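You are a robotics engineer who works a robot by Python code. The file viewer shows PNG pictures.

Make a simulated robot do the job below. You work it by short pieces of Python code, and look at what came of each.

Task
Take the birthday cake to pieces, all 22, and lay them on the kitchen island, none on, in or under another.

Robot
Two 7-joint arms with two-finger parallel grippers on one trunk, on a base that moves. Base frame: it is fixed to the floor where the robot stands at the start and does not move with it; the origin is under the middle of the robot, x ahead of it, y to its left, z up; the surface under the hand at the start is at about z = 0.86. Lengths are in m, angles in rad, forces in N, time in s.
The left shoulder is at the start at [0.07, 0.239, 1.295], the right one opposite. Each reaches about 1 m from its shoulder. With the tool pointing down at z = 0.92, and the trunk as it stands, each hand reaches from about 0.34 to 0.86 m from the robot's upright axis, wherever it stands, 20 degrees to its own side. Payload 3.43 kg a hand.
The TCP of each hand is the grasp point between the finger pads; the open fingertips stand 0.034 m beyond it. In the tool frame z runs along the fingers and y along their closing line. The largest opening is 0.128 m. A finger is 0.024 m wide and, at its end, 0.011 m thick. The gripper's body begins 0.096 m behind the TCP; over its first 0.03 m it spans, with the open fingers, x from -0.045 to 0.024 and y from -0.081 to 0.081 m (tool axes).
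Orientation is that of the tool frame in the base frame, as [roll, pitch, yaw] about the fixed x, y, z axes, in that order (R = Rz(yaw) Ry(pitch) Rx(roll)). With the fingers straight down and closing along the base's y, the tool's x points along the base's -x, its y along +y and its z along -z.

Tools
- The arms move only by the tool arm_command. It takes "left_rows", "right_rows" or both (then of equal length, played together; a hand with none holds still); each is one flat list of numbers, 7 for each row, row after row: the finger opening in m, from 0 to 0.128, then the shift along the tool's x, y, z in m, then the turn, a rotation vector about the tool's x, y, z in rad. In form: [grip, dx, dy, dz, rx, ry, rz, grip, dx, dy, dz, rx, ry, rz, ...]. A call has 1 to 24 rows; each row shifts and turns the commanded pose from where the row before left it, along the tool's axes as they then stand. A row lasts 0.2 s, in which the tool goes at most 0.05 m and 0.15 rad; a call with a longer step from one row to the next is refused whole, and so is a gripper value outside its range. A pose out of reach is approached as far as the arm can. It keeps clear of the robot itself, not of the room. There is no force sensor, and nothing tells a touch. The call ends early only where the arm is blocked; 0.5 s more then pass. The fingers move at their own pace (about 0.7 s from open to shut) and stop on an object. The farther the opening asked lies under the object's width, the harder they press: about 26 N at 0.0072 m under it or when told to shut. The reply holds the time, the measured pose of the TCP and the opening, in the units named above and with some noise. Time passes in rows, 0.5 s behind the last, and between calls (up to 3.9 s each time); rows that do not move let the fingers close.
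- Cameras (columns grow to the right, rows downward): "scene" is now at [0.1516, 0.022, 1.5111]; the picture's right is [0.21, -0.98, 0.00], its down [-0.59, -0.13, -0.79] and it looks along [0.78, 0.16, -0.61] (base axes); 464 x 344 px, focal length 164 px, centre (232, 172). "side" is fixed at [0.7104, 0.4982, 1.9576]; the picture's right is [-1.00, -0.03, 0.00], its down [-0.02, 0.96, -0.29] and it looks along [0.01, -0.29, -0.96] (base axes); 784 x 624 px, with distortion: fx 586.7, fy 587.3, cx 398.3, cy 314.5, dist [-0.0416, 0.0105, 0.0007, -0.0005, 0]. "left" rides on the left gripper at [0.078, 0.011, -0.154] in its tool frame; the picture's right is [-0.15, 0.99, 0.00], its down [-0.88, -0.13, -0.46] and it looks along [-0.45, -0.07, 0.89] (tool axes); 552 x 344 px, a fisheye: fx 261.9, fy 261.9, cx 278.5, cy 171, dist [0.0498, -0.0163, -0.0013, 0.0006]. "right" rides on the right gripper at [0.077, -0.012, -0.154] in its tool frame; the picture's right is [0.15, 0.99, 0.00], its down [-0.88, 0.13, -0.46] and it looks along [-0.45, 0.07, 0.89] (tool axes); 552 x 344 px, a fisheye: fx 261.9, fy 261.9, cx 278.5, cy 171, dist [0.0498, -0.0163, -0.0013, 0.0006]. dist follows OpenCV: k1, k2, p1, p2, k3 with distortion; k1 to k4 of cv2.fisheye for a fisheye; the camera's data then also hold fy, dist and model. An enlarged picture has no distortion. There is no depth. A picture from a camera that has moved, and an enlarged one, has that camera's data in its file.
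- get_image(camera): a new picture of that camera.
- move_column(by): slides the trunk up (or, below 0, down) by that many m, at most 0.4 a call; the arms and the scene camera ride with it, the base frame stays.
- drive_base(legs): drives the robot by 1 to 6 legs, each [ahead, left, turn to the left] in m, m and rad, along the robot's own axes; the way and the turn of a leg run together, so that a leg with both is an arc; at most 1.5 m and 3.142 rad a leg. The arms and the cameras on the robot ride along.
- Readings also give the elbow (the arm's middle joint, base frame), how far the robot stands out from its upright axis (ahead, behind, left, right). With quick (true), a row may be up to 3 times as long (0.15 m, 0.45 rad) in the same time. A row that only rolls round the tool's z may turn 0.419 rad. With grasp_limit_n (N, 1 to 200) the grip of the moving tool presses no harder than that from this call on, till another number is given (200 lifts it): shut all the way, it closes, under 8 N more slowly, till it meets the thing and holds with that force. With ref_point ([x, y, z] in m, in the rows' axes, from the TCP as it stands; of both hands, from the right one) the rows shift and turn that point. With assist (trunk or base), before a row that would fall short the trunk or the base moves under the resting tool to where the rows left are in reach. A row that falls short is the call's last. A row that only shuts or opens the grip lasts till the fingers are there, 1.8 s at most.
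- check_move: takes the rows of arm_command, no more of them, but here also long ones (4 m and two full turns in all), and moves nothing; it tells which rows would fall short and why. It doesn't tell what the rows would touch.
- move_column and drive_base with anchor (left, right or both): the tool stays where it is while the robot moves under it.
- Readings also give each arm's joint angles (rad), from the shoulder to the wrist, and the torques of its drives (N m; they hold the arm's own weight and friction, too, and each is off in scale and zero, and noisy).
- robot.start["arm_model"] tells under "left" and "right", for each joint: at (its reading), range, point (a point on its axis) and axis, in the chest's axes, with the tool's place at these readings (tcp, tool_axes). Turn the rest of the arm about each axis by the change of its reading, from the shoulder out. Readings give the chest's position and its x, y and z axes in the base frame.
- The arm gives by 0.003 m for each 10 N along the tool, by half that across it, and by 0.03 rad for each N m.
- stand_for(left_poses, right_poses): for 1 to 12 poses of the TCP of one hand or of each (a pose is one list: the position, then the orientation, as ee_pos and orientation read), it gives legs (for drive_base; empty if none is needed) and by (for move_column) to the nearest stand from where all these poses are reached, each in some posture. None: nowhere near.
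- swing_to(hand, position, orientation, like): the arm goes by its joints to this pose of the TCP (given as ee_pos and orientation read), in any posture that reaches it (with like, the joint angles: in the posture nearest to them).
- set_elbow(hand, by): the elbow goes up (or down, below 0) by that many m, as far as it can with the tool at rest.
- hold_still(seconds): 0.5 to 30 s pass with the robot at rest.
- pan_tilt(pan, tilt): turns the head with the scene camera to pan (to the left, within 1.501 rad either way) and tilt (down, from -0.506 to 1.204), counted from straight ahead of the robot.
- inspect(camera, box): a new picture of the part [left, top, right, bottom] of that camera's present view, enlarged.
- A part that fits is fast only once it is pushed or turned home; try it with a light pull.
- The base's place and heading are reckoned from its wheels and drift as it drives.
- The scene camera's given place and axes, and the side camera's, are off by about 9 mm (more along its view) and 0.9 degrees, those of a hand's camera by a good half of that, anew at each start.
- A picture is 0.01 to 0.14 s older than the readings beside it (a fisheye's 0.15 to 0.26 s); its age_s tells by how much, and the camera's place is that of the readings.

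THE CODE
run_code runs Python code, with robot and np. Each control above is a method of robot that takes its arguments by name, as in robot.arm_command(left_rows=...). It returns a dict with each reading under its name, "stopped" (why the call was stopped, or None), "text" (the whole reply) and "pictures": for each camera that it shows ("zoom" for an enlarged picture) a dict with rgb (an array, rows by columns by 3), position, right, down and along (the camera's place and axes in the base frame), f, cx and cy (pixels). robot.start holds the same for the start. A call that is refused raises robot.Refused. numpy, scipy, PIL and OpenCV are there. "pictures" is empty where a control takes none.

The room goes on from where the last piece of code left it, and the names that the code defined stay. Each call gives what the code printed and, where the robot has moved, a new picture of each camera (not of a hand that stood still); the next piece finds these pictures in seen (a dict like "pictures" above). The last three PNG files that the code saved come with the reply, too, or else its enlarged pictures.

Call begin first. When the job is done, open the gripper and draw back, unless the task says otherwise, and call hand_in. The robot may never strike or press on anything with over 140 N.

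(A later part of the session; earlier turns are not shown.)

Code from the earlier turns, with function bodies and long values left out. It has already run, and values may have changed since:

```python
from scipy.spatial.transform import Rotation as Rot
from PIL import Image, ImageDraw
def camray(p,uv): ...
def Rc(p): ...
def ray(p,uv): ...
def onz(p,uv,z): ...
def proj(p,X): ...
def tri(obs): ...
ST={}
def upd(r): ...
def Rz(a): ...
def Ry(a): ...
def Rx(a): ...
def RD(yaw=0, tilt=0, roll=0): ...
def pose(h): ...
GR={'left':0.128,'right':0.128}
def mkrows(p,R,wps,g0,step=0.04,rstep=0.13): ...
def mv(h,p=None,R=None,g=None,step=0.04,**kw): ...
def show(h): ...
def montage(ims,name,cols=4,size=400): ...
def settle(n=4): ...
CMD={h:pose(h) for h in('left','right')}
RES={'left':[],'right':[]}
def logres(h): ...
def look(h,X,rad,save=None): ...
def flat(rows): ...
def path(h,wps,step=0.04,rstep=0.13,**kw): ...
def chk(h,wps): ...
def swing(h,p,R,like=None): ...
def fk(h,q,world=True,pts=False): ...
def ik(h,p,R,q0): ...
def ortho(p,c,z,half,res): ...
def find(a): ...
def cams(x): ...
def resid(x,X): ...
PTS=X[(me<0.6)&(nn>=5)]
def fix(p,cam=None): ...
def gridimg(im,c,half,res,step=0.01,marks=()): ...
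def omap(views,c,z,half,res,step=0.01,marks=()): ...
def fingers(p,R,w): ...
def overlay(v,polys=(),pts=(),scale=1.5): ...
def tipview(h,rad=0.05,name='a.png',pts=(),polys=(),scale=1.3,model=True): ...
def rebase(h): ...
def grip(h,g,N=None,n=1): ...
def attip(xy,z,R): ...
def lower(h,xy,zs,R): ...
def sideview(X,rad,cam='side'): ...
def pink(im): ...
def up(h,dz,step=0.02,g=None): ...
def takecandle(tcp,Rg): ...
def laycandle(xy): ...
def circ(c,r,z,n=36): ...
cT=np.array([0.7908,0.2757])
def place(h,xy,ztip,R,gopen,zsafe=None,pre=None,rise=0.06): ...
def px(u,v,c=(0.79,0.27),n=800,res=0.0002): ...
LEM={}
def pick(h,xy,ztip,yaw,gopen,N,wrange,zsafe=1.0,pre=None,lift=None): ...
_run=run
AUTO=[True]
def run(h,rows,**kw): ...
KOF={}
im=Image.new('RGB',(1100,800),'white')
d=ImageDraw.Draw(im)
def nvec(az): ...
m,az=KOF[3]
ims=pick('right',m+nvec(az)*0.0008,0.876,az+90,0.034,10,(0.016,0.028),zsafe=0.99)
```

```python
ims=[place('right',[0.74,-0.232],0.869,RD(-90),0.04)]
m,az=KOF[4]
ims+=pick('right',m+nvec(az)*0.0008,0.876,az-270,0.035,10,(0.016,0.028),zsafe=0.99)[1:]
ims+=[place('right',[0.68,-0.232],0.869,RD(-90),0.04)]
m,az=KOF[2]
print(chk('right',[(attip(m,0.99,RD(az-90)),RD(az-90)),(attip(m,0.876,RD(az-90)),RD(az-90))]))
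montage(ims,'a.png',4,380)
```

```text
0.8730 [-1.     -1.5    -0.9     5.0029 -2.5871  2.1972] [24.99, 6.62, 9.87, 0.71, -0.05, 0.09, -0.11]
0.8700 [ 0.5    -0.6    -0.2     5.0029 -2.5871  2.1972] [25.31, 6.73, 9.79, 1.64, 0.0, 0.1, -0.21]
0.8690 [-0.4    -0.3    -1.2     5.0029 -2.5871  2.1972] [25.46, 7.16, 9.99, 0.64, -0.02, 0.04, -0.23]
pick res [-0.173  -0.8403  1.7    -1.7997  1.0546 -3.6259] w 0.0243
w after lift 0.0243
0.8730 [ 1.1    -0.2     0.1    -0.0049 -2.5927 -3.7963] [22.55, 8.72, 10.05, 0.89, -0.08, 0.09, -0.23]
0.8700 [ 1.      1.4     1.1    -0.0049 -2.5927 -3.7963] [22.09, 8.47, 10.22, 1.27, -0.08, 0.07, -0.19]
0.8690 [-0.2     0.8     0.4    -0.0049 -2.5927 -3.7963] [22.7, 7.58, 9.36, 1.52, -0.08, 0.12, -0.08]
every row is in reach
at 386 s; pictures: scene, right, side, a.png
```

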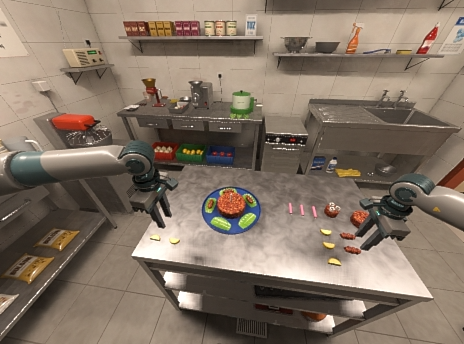

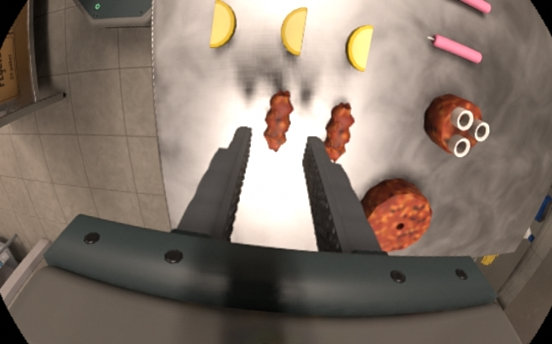

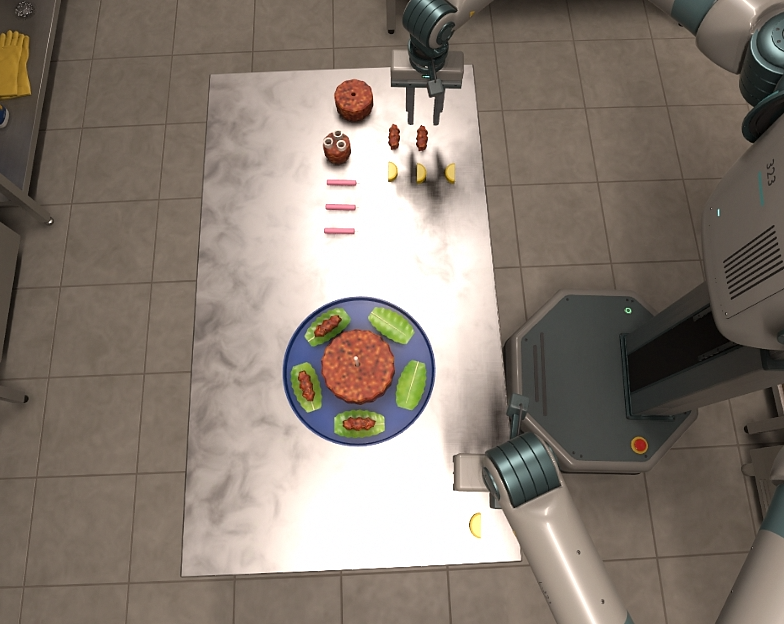

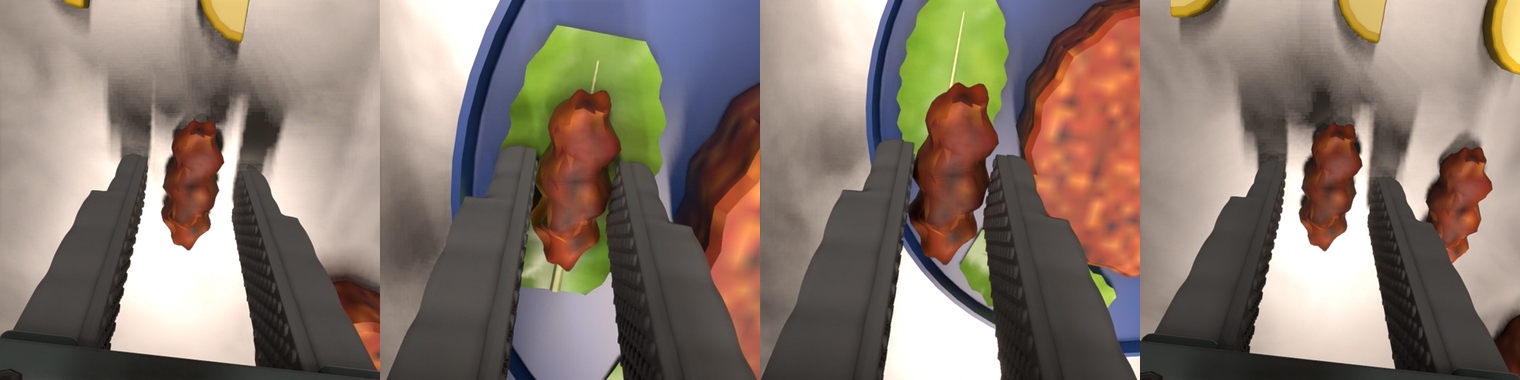

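```python
m,az=KOF[2]
ims=pick('right',m+nvec(az)*0.0008,0.876,az-90,0.035,10,(0.016,0.028),zsafe=0.99)[1:]
ims+=[place('right',[0.62,-0.232],0.869,RD(-90),0.04,rise=0.12)]
m,az=KOF[1]
ims+=pick('left',m+nvec(az)*0.0008,0.876,az+90,0.035,10,(0.016,0.028),zsafe=0.99)[1:]
ims+=[place('left',[0.635,0.545],0.869,RD(90),0.04)]
m,az=KOF[5]
ims+=pick('left',m+nvec(az)*0.0008,0.876,az-90,0.035,10,(0.016,0.028),zsafe=0.99)[1:]
ims+=[place('left',[0.695,0.545],0.869,RD(90),0.04,rise=0.13)]
montage(ims,'a.png',3,350)
```

```text
pick res [ 1.3017  1.6259  1.7     1.2477  0.9899 -3.4063] w 0.0244
w after lift 0.0244
0.8730 [ 0.8     0.6     0.5    -2.9978  1.5968 -2.7987] [20.24, 9.44, 9.13, 1.5, -0.01, 0.12, -0.22]
0.8700 [ 0.4     0.     -0.4    -2.9978  1.5968 -2.7987] [19.84, 8.89, 9.82, 1.27, -0.06, 0.05, -0.06]
0.8690 [ 0.4    -0.8    -0.7    -2.9978  1.5968 -2.7987] [19.43, 8.43, 8.99, 0.6, -0.06, 0.23, -0.16]
pick res [ 0.4452  0.6348  0.8     4.4781  5.3715 -3.0711] w 0.0243
w after lift 0.0243
0.8730 [-1.     -0.5    -0.5     2.0004  0.5914 -1.2031] [17.93, 3.2, 8.47, -0.07, -0.2, 0.17, 0.03]
0.8700 [ 1.5    -1.6    -0.5     2.0004  0.5914 -1.2031] [17.95, 3.19, 8.97, 0.28, -0.2, 0.14, 0.08]
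0.8690 [ 0.6    -0.5     0.      2.0004  0.5914 -1.2031] [17.99, 3.95, 8.6, -0.15, -0.13, 0.36, 0.02]
pick res [-0.0047 -0.2987  0.7     0.3012  5.026   2.9508] w 0.0243
w after lift 0.0243
0.8730 [-0.7     0.7     0.1    -2.0058 -3.5894 -3.2001] [20.57, 2.43, 9.21, -0.52, -0.22, 0.37, 0.09]
0.8700 [-1.2     0.3    -1.2    -1.0029 -2.5916 -2.2024] [20.6, 2.7, 9.36, 0.11, -0.21, 0.29, 0.1]
0.8690 [ 0.5     0.1    -0.3    -1.0029 -2.5916 -2.2024] [20.88, 2.73, 8.83, -0.29, -0.24, 0.21, 0.1]
at 445 s; pictures: scene, right, left, side, a.png
```

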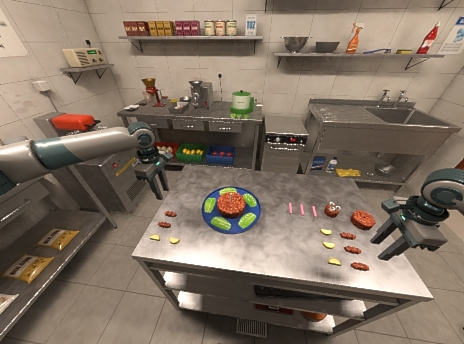

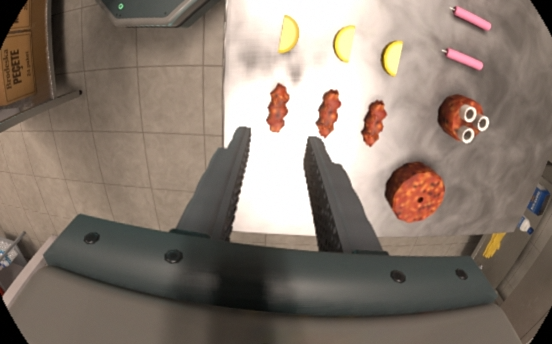

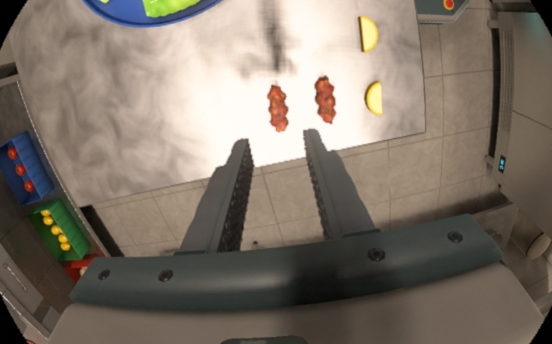

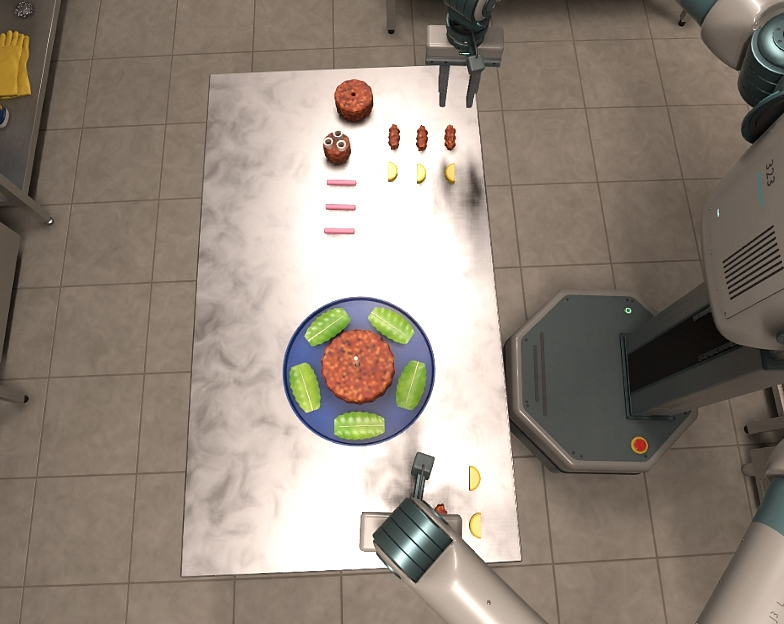

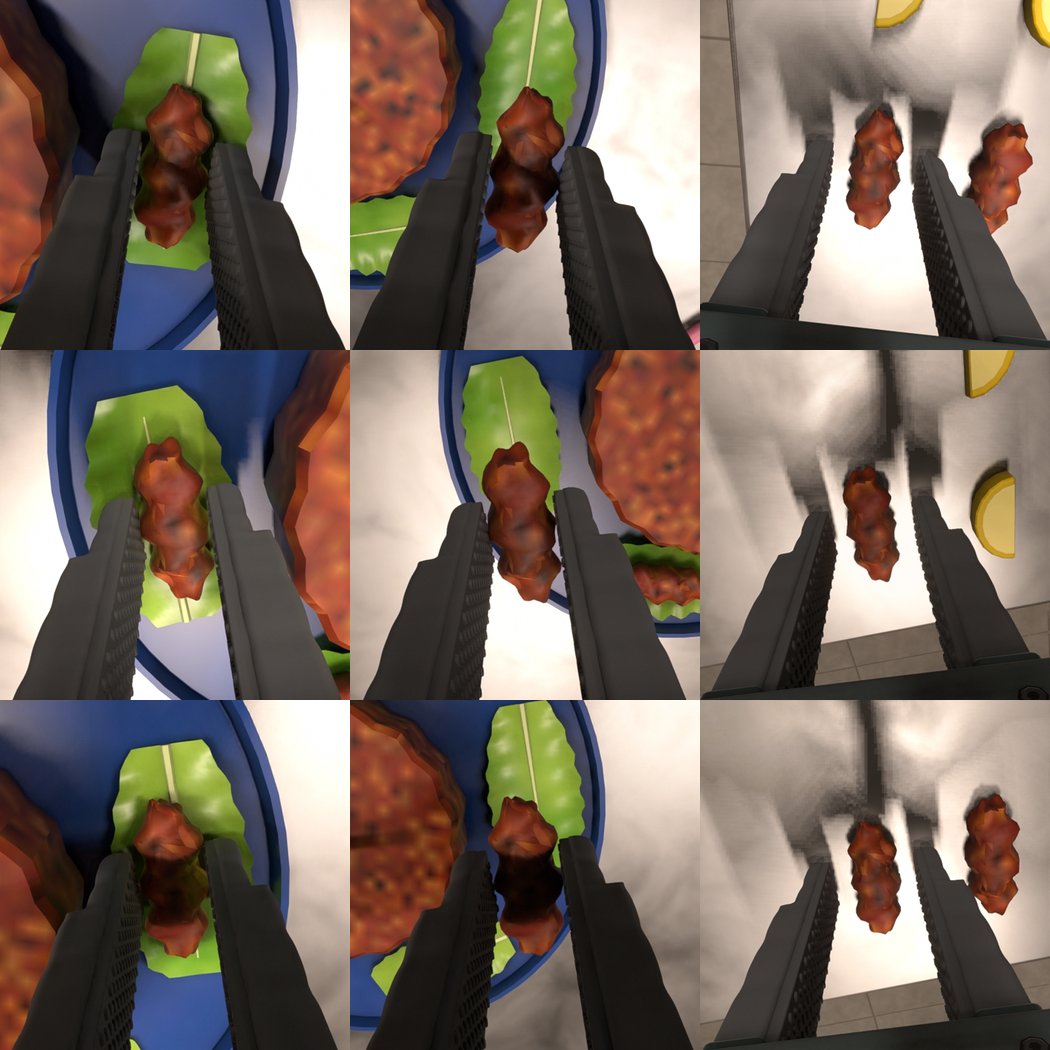

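```python
s=sideview([0.79,0.275,0.89],0.155)
Image.fromarray(omap([s],cT,0.909,0.075,0.00018)).save('b.png')
R=RD(-45)
path('right',[(attip([0.7,0.0],1.02,R),R,0.025),(attip(cT,1.02,R),R),(attip(cT,0.975,R),R,None,0.02)])
v=tipview('right',0.05,pts=[np.r_[cT,0.91],np.r_[cT,0.965]])
```

```text
at 450 s; pictures: scene, right, side, b.png, a.png
```

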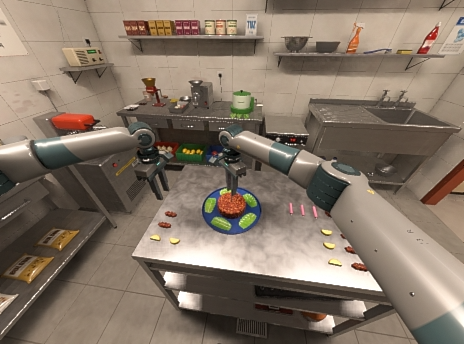

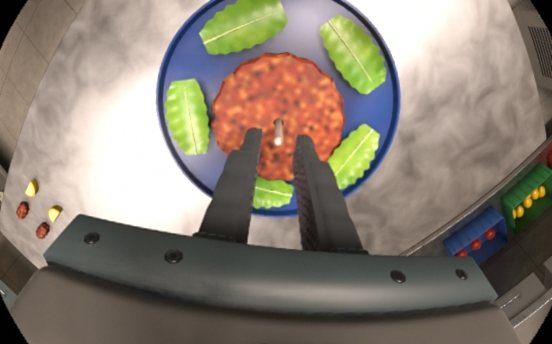

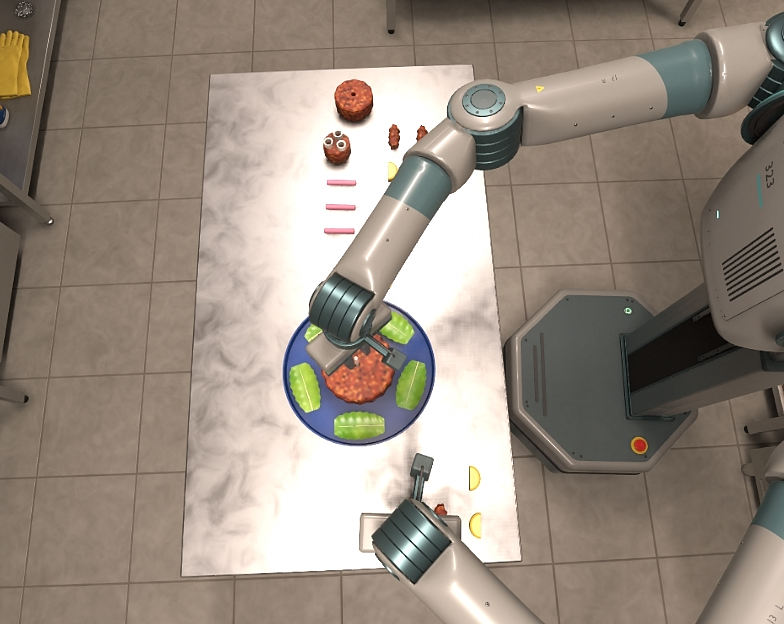

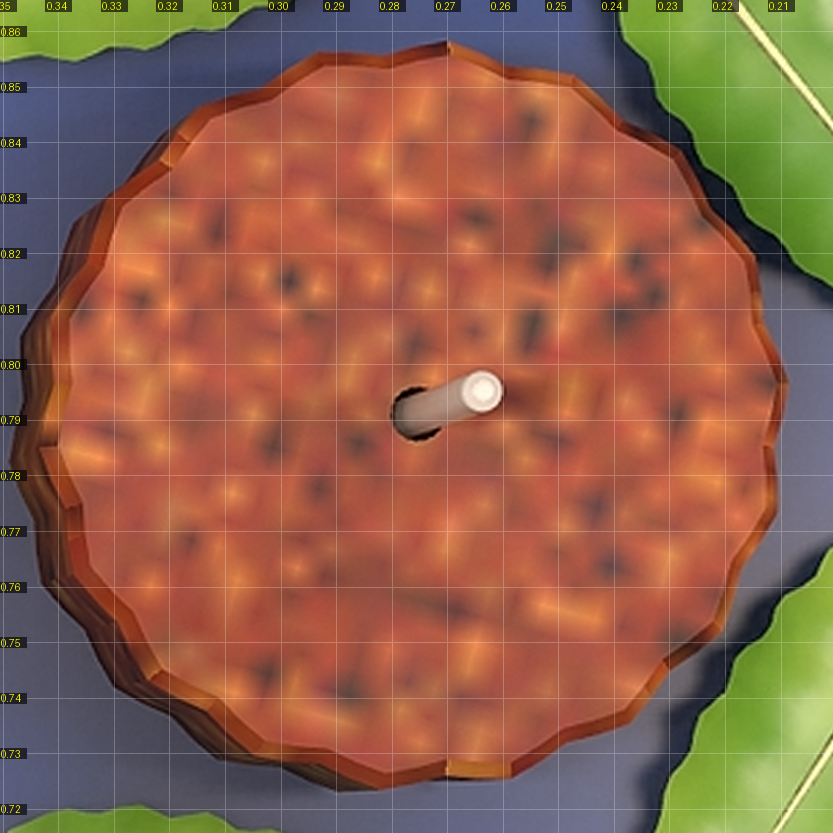

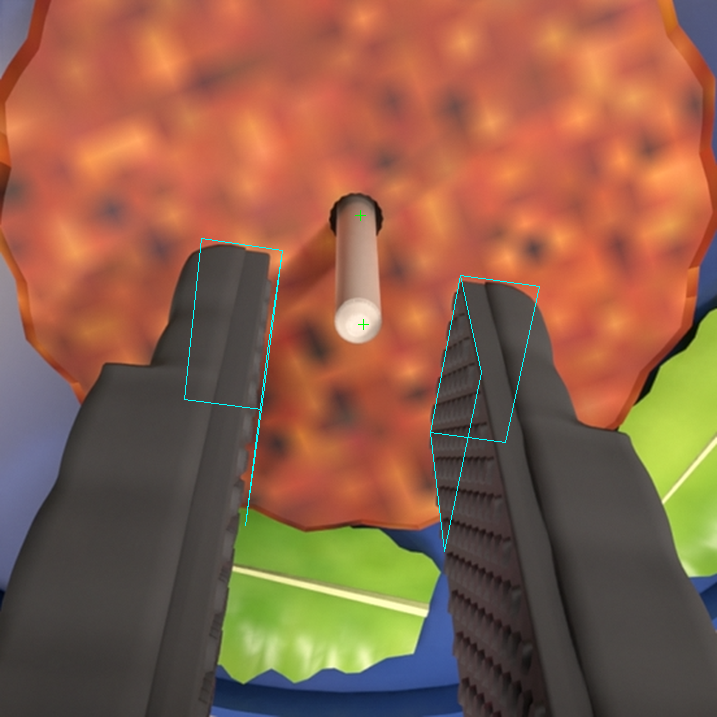

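```python
path('right',[(attip(cT,0.945,R),R,None,0.01)])
print(grip('right',0.0,3,6),RES['right'][-1]*1000,ST['right_joint torques'])
a=tipview('right',0.06,None);a2=look('scene',[0.79,0.275,0.92],0.15)
AUTO[0]=False
for i in range(2):
    up('right',0.004,0.002);print(RES['right'][-1]*1000,ST['right_joint torques'],ST['right_grip_width'])
AUTO[0]=True
b=tipview('right',0.06,None);b2=look('scene',[0.79,0.275,0.92],0.15)
montage([a['rgb'],b['rgb'],a2['rgb'],b2['rgb']],'a.png',2,552)
```

```text
0.0066 [ 0.42    1.26   -0.39   -2.1997  2.2054 -1.5361] [31.31, -4.27, 8.19, 0.94, 0.22, 0.51, -0.05]
[ 0.42    1.26   -4.39   -2.1997  2.2054 -1.5361] [36.74, -2.57, 9.49, 0.85, -0.01, 1.02, -0.06] 0.0066
[ 0.22   -1.24   -2.89   -1.4915  2.9115 -1.5346] [40.9, -6.67, 11.19, 1.98, 0.21, 0.38, -0.19] 0.0066
at 455 s; pictures: scene, right, side, a.png
```

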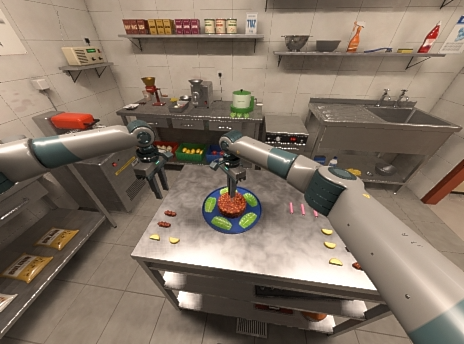

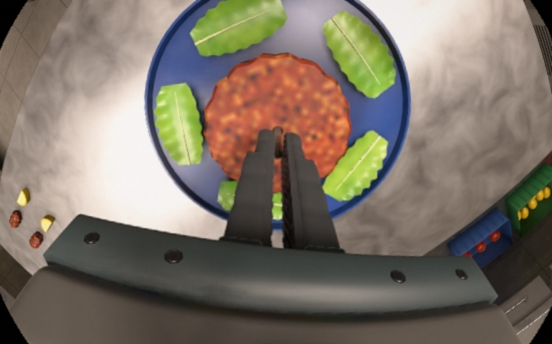

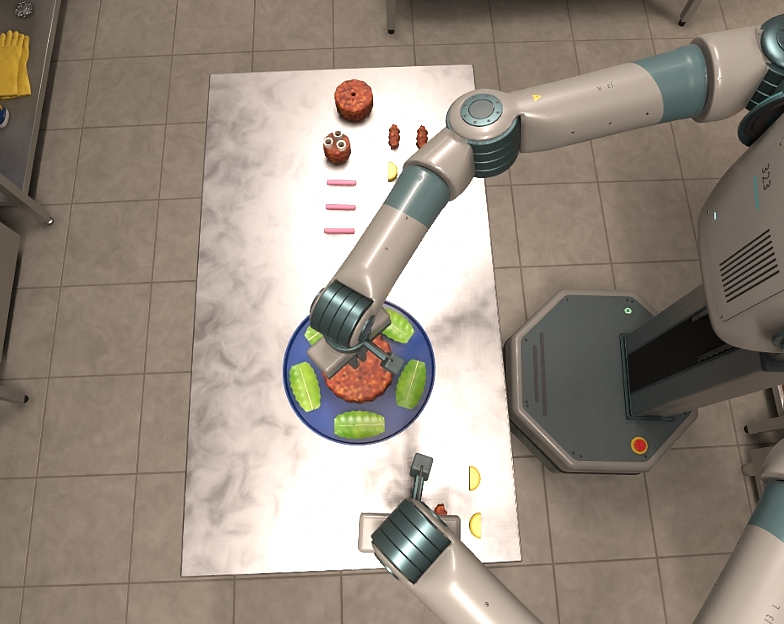

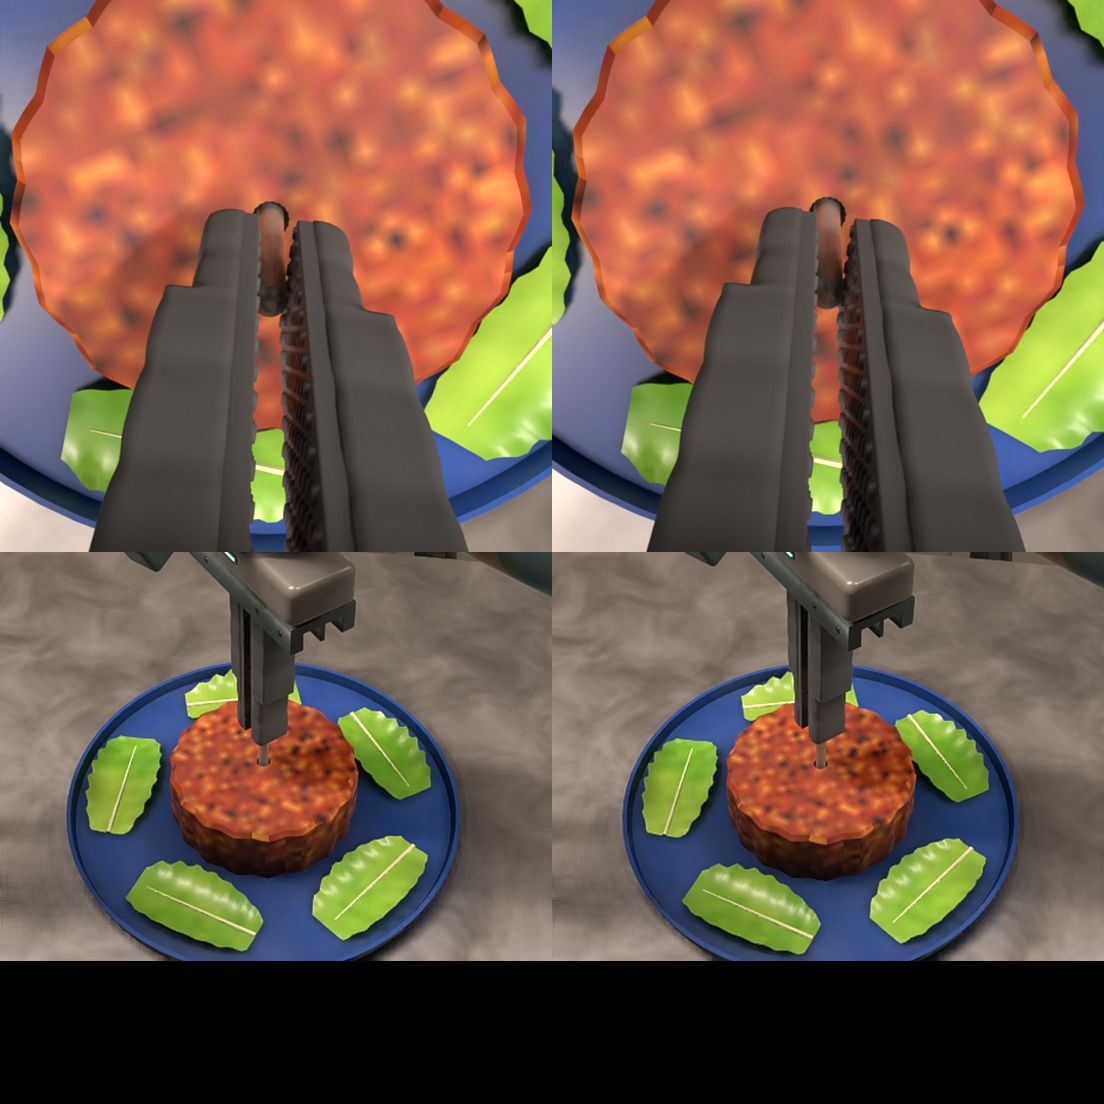

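```python
AUTO[0]=False
for dz in(-0.003,-0.002,-0.002):
    up('right',dz,0.001);print(RES['right'][-1]*1000,ST['right_joint torques'],ST['right_grip_width'])
AUTO[0]=True
run('right',[[g,0,0,0,0,0,0] for g in(0.004,0.008,0.012,0.018,0.025,0.025)],grasp_limit_n=10)
path('right',[(attip(cT,0.975,R),R,None,0.01),(attip(cT,1.03,R),R)])
VN=[fix(look('right',[0.79,0.275,0.88],0.16))]
path('right',[(attip([0.72,0.0],1.03,R),R)])
s=sideview([0.79,0.275,0.89],0.155)
Image.fromarray(omap([s],cT,0.870,0.15,0.0003)).save('b.png')
```

```text
[ 0.22   -0.94    0.21   -0.7854  2.2034 -1.5351] [36.43, -6.09, 10.12, 1.07, -0.04, -0.16, -0.28] 0.0066
[ 0.22   -0.94    2.21   -0.7854  2.2034 -1.5351] [31.35, -6.36, 7.98, 1.36, 0.08, -0.18, -0.2] 0.0066
[ 0.22   -0.94    4.21   -0.7854  2.2034 -1.5351] [28.12, -5.22, 7.33, 1.25, 0.37, -0.13, -0.16] 0.0066
at 463 s; pictures: scene, right, side, b.png
```

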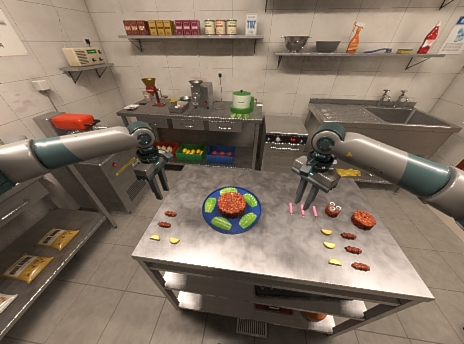

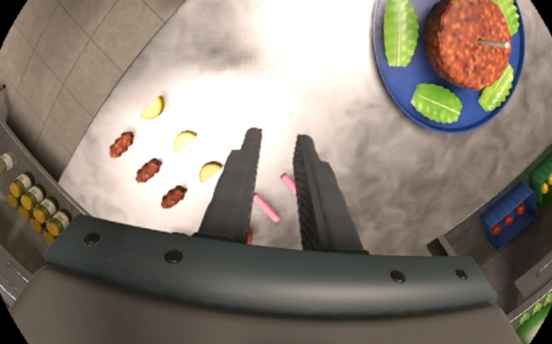

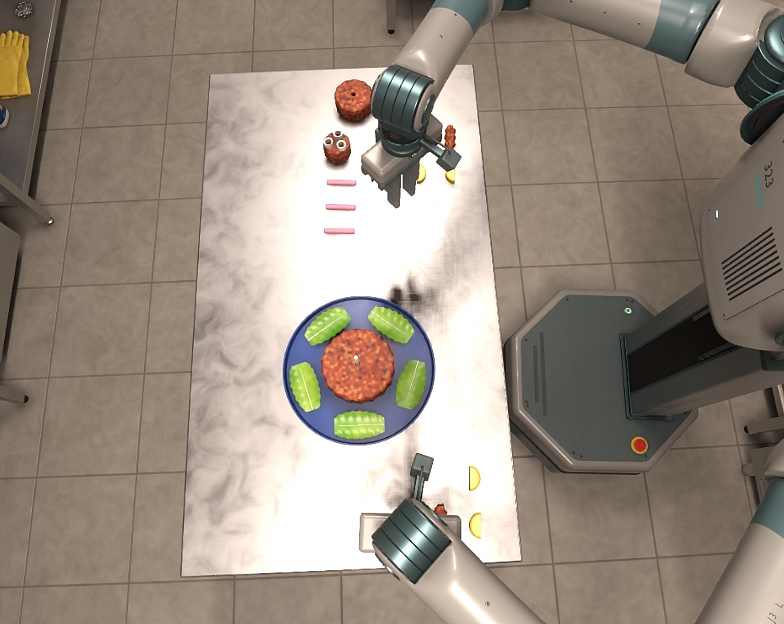

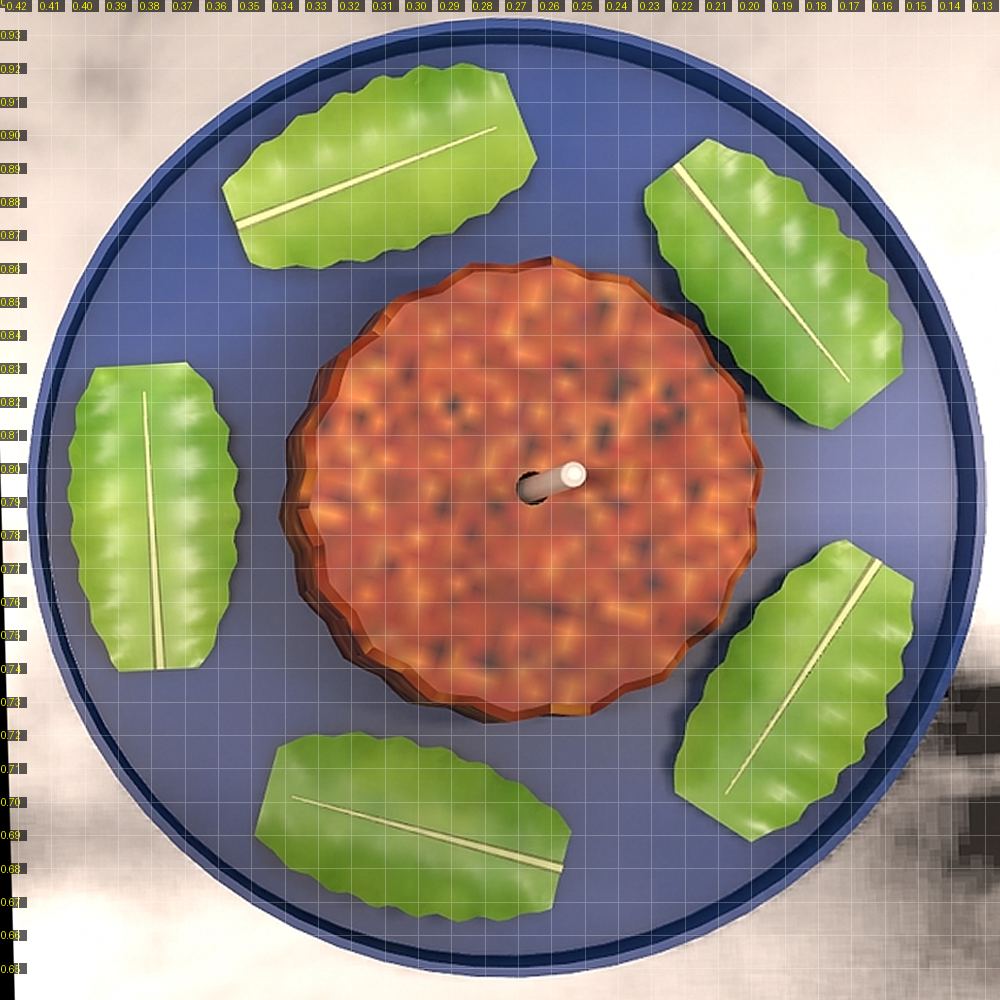

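```python
cB=np.array([0.7912,0.2750])
RR,RL=RD(90,20),RD(-90,20)
UO=0.031+0.012*np.cos(np.radians(20))
def both_pose(c,z,uo=UO): return attip([c[0],c[1]+uo],z,RL),attip([c[0],c[1]-uo],z,RR)
path('right',[(attip([0.72,0.0],1.03,RD(-150)),RD(-150),0.128),(attip([0.74,0.05],1.03,RD(-225)),RD(-225)),(attip([0.76,0.1],1.02,RR),RR)]);show('right')
path('left',[(attip([0.74,0.5],1.02,RD(0)),RD(0),0.128),(attip([0.77,0.42],1.02,RL),RL)]);show('left')
def rows2(pl,pr,n,gl=None,gr=None,Rl=None,Rr=None):
    out={}
    for h,p1,g,R1 in(('left',pl,gl,Rl),('right',pr,gr,Rr)):
        p,R=CMD[h];R1=R if R1 is None else R1;p1=p if p1 is None else np.array(p1)
        rv=Rot.from_matrix(R.T@R1).as_rotvec()/n;dR=Rot.from_rotvec(rv).as_matrix();rows=[]
        for i in range(n): rows.append([GR[h] if g is None else g,*(R.T@((p1-p)/n)),*rv]);R=R@dR
        out[h]=rows
    return out
def run2(o,auto=False,tol=0.012,**kw):
    a={h+'_rows':flat(o[h]) for h in o}
    t=robot.check_move(**a)['text']
    if 'every row is in reach' not in t or 'short' in t: raise RuntimeError('PRECHECK '+t)
    r=upd(robot.arm_command(**a,**kw))
    for h in o:
        p,R=CMD[h]
        for q in o[h]: p=p+R@np.array(q[1:4]);R=R@Rot.from_rotvec(q[4:7]).as_matrix()
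        CMD[h]=(p,R);GR[h]=o[h][-1][0];logres(h);e=RES[h][-1]
        print(' ',h,'res',np.round(e*1000,1),'w',ST[h+'_grip_width'],'tau',ST[h+'_joint torques'])
        if auto: CMD[h]=(p+0.3*e[:3],Rot.from_rotvec(0.3*e[3:]).as_matrix()@R)
    if r['stopped'] or max(np.linalg.norm(RES[h][-1][:3]) for h in o)>tol: raise RuntimeError(r['text'])
    return r
run2(rows2(*both_pose(cB,1.0,UO+0.03),6,Rl=RL,Rr=RR),auto=True)
run2(rows2(*both_pose(cB,0.95),5,Rl=RL,Rr=RR),auto=True)
show('left');show('right')
for c,z in((cB,0.885),(cB,1.02),([0.70,0.02],1.02),([0.70,0.02],0.88)):
    o=rows2(*both_pose(c,z),1);print(robot.check_move(**{h+'_rows':flat(o[h]) for h in o})['text'])
ims=[overlay(tipview(h,0.1,None),[circ(cB,0.066,0.909)],[np.r_[cB,0.91]]) for h in('left','right')]
montage(ims,'a.png',2,600)
```

```text
right [0.7597 0.0884 1.0532] yaw,tilt,roll [90.  20.1  0.1] w 0.1279 q [1.328, 0.485, -1.223, 1.597, -1.614, 1.496, 2.628] elb [0.5614, -0.2629, 1.2079]
left [0.7706 0.4314 1.0504] yaw,tilt,roll [-90.1  20.3   0.1] w 0.1281 q [1.468, 0.869, -1.445, 1.543, 1.778, -1.393, -0.922] elb [0.4777, 0.6953, 1.2636]
  left res [-0.3  1.9  1.2 -4.9 -1.5  0.8] w 0.1281 tau [26.15, 0.74, 9.8, -0.8, 0.03, 0.62, 0.11]
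  right res [-1.8  1.4 -0.   0.9  0.6  5. ] w 0.1279 tau [31.27, -2.55, 9.35, 2.38, 0.05, -0.17, -0.16]
  left res [ 0.8 -0.9  1.1 -4.9 -1.5  0.8] w 0.1281 tau [26.64, 0.89, 9.45, 0.06, 0.04, 0.63, 0.1]
  right res [-0.5 -0.3  1.   0.9 -0.6  4.6] w 0.1279 tau [32.01, -3.44, 9.5, 2.54, 0.09, -0.21, -0.15]
left [0.792 0.328 0.983] yaw,tilt,roll [-90.   20.3   0.1] w 0.1281 q [1.375, 0.67, -1.478, 1.482, 1.667, -1.271, -0.803] elb [0.5312, 0.6308, 1.226]
right [0.7907 0.2208 0.9829] yaw,tilt,roll [90.3 20.1 -0. ] w 0.1279 q [1.281, 0.182, -1.304, 1.283, -1.731, 1.381, 2.601] elb [0.5891, -0.1392, 1.1803]
every row is in reach
every row is in reach
every row is in reach
every row is in reach
at 481 s; pictures: scene, right, left, side, a.png
```

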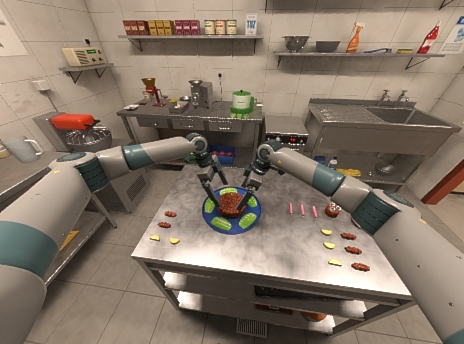

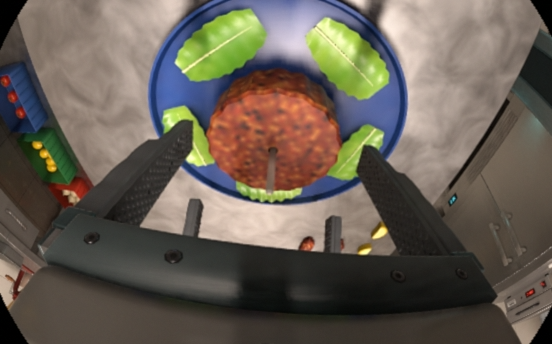

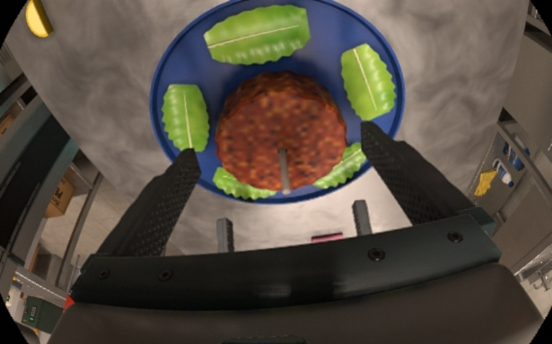

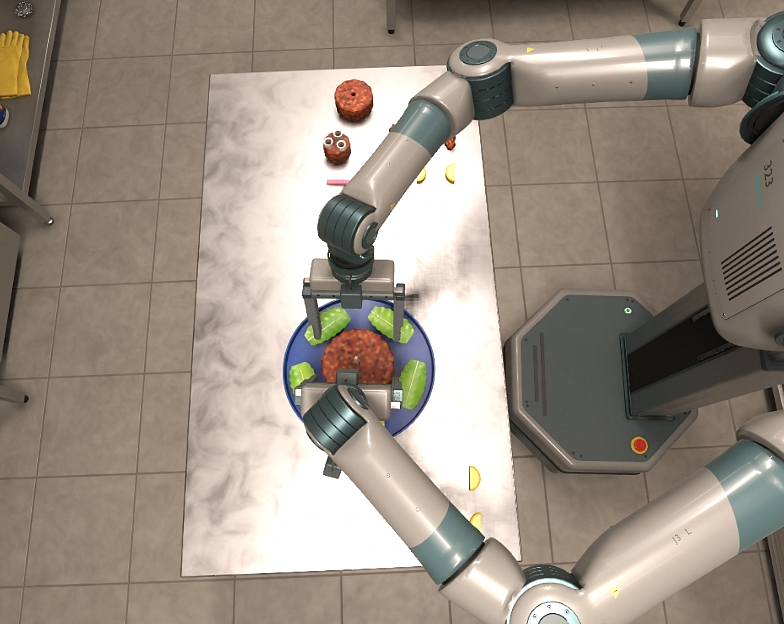

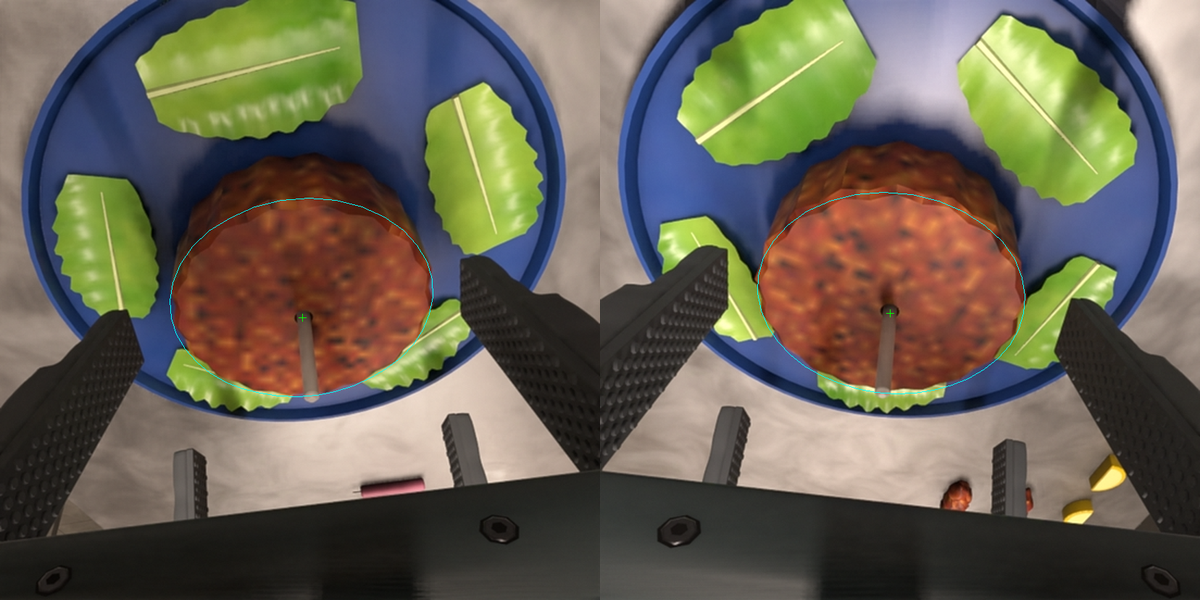

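```python
run2(rows2(*both_pose(cB,0.915),3),auto=True)
run2(rows2(*both_pose(cB,0.886),5),auto=True)
ims=[tipview(h,0.1,None)['rgb'] for h in('left','right')]
o={h:[[g,0,0,0,0,0,0] for g in(0.124,0.121,0.118,0.115,0.112,0.112)] for h in('left','right')}
run2(o,grasp_limit_n=22)
ims+=[tipview(h,0.1,None)['rgb'] for h in('left','right')]
montage(ims,'a.png',2,552)
```

```text
left res [-1.  -0.3  0.1 -3.5 -1.   0.5] w 0.1281 tau [26.55, 2.0, 9.36, 0.43, 0.05, 0.64, 0.09]
  right res [-1.7 -0.2  0.4  0.7 -0.4  3.2] w 0.1279 tau [31.81, -4.12, 9.2, 2.87, 0.13, -0.09, -0.11]
  left res [ 0.5  0.1  0.1 -2.4 -0.7  0.4] w 0.1281 tau [26.44, 1.57, 9.27, 0.15, 0.04, 0.62, 0.07]
  right res [ 0.8 -0.4  0.3  0.5 -0.3  2.3] w 0.1279 tau [31.39, -3.22, 9.61, 2.39, 0.15, -0.22, -0.15]
  left res [ 0.3  0.2 -0.3  4.3  2.5  5.2] w 0.1181 tau [26.15, 0.66, 8.96, 1.0, 0.56, 0.32, -0.07]
  right res [ 0.2 -0.1  0.4 -0.7  3.7 -5. ] w 0.1182 tau [31.61, -3.49, 9.07, 1.43, -0.1, 0.0, -0.18]
at 486 s; pictures: scene, right, left, side, a.png
```

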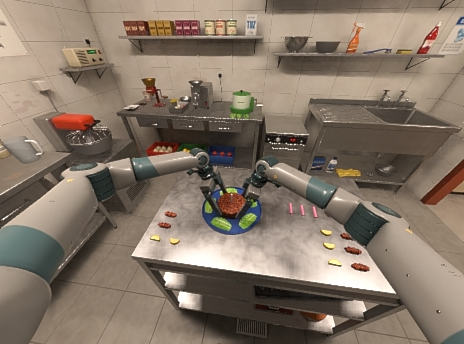

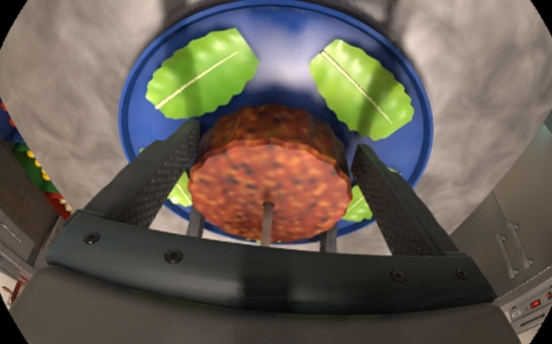

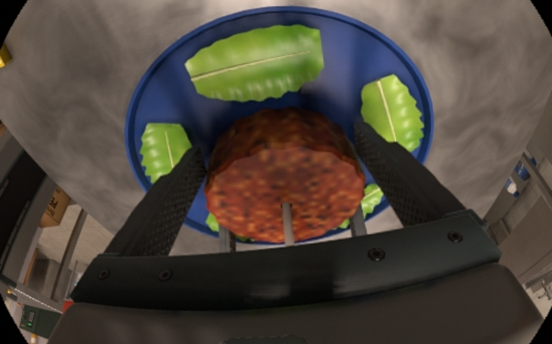

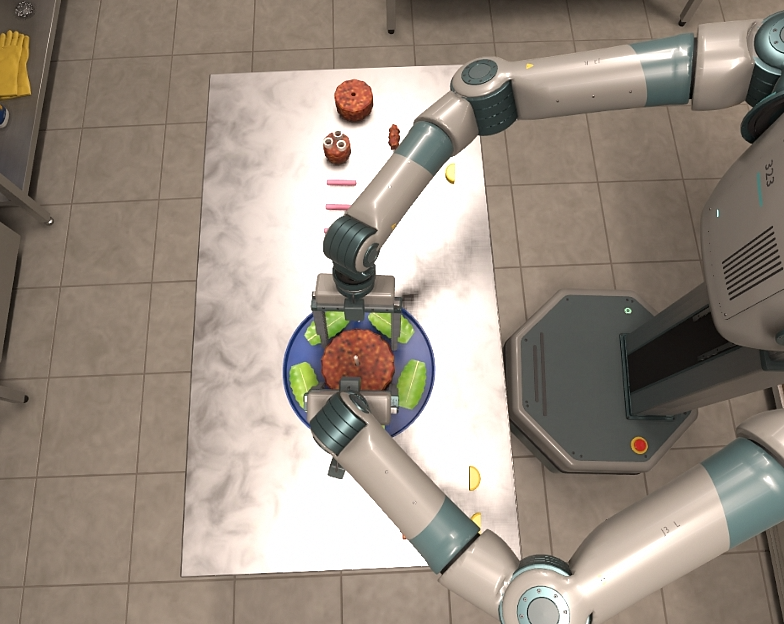

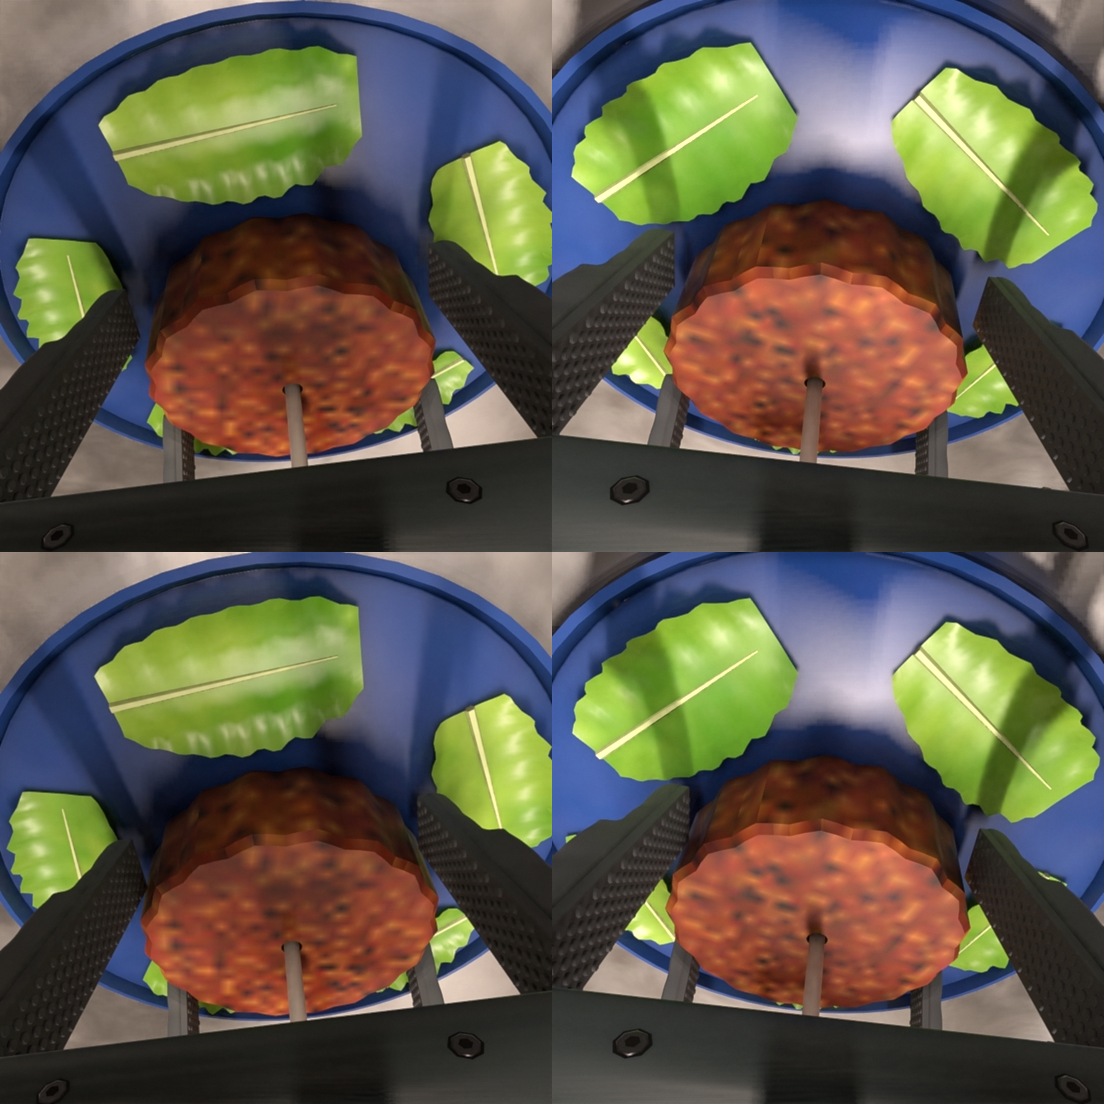

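```python
s0=look('scene',[0.79,0.275,0.91],0.16)
run2(rows2(*both_pose(cB,0.898),6,0.109,0.109))
s1=look('scene',[0.79,0.275,0.91],0.16)
ims=[s0['rgb'],s1['rgb']]+[tipview(h,0.1,None)['rgb'] for h in('left','right')]
montage(ims,'a.png',2,552)
```

```text
left res [ 0.3  0.3 -2.3  6.3 -3.3  5.3] w 0.1181 tau [28.87, 2.18, 10.48, 1.27, 0.68, 0.22, -0.12]
  right res [ 1.3 -0.6 -2.2 -2.7 -3.  -0.4] w 0.1182 tau [35.47, -3.99, 10.72, 2.25, 0.03, -0.51, -0.15]
at 487 s; pictures: scene, right, left, side, a.png
```

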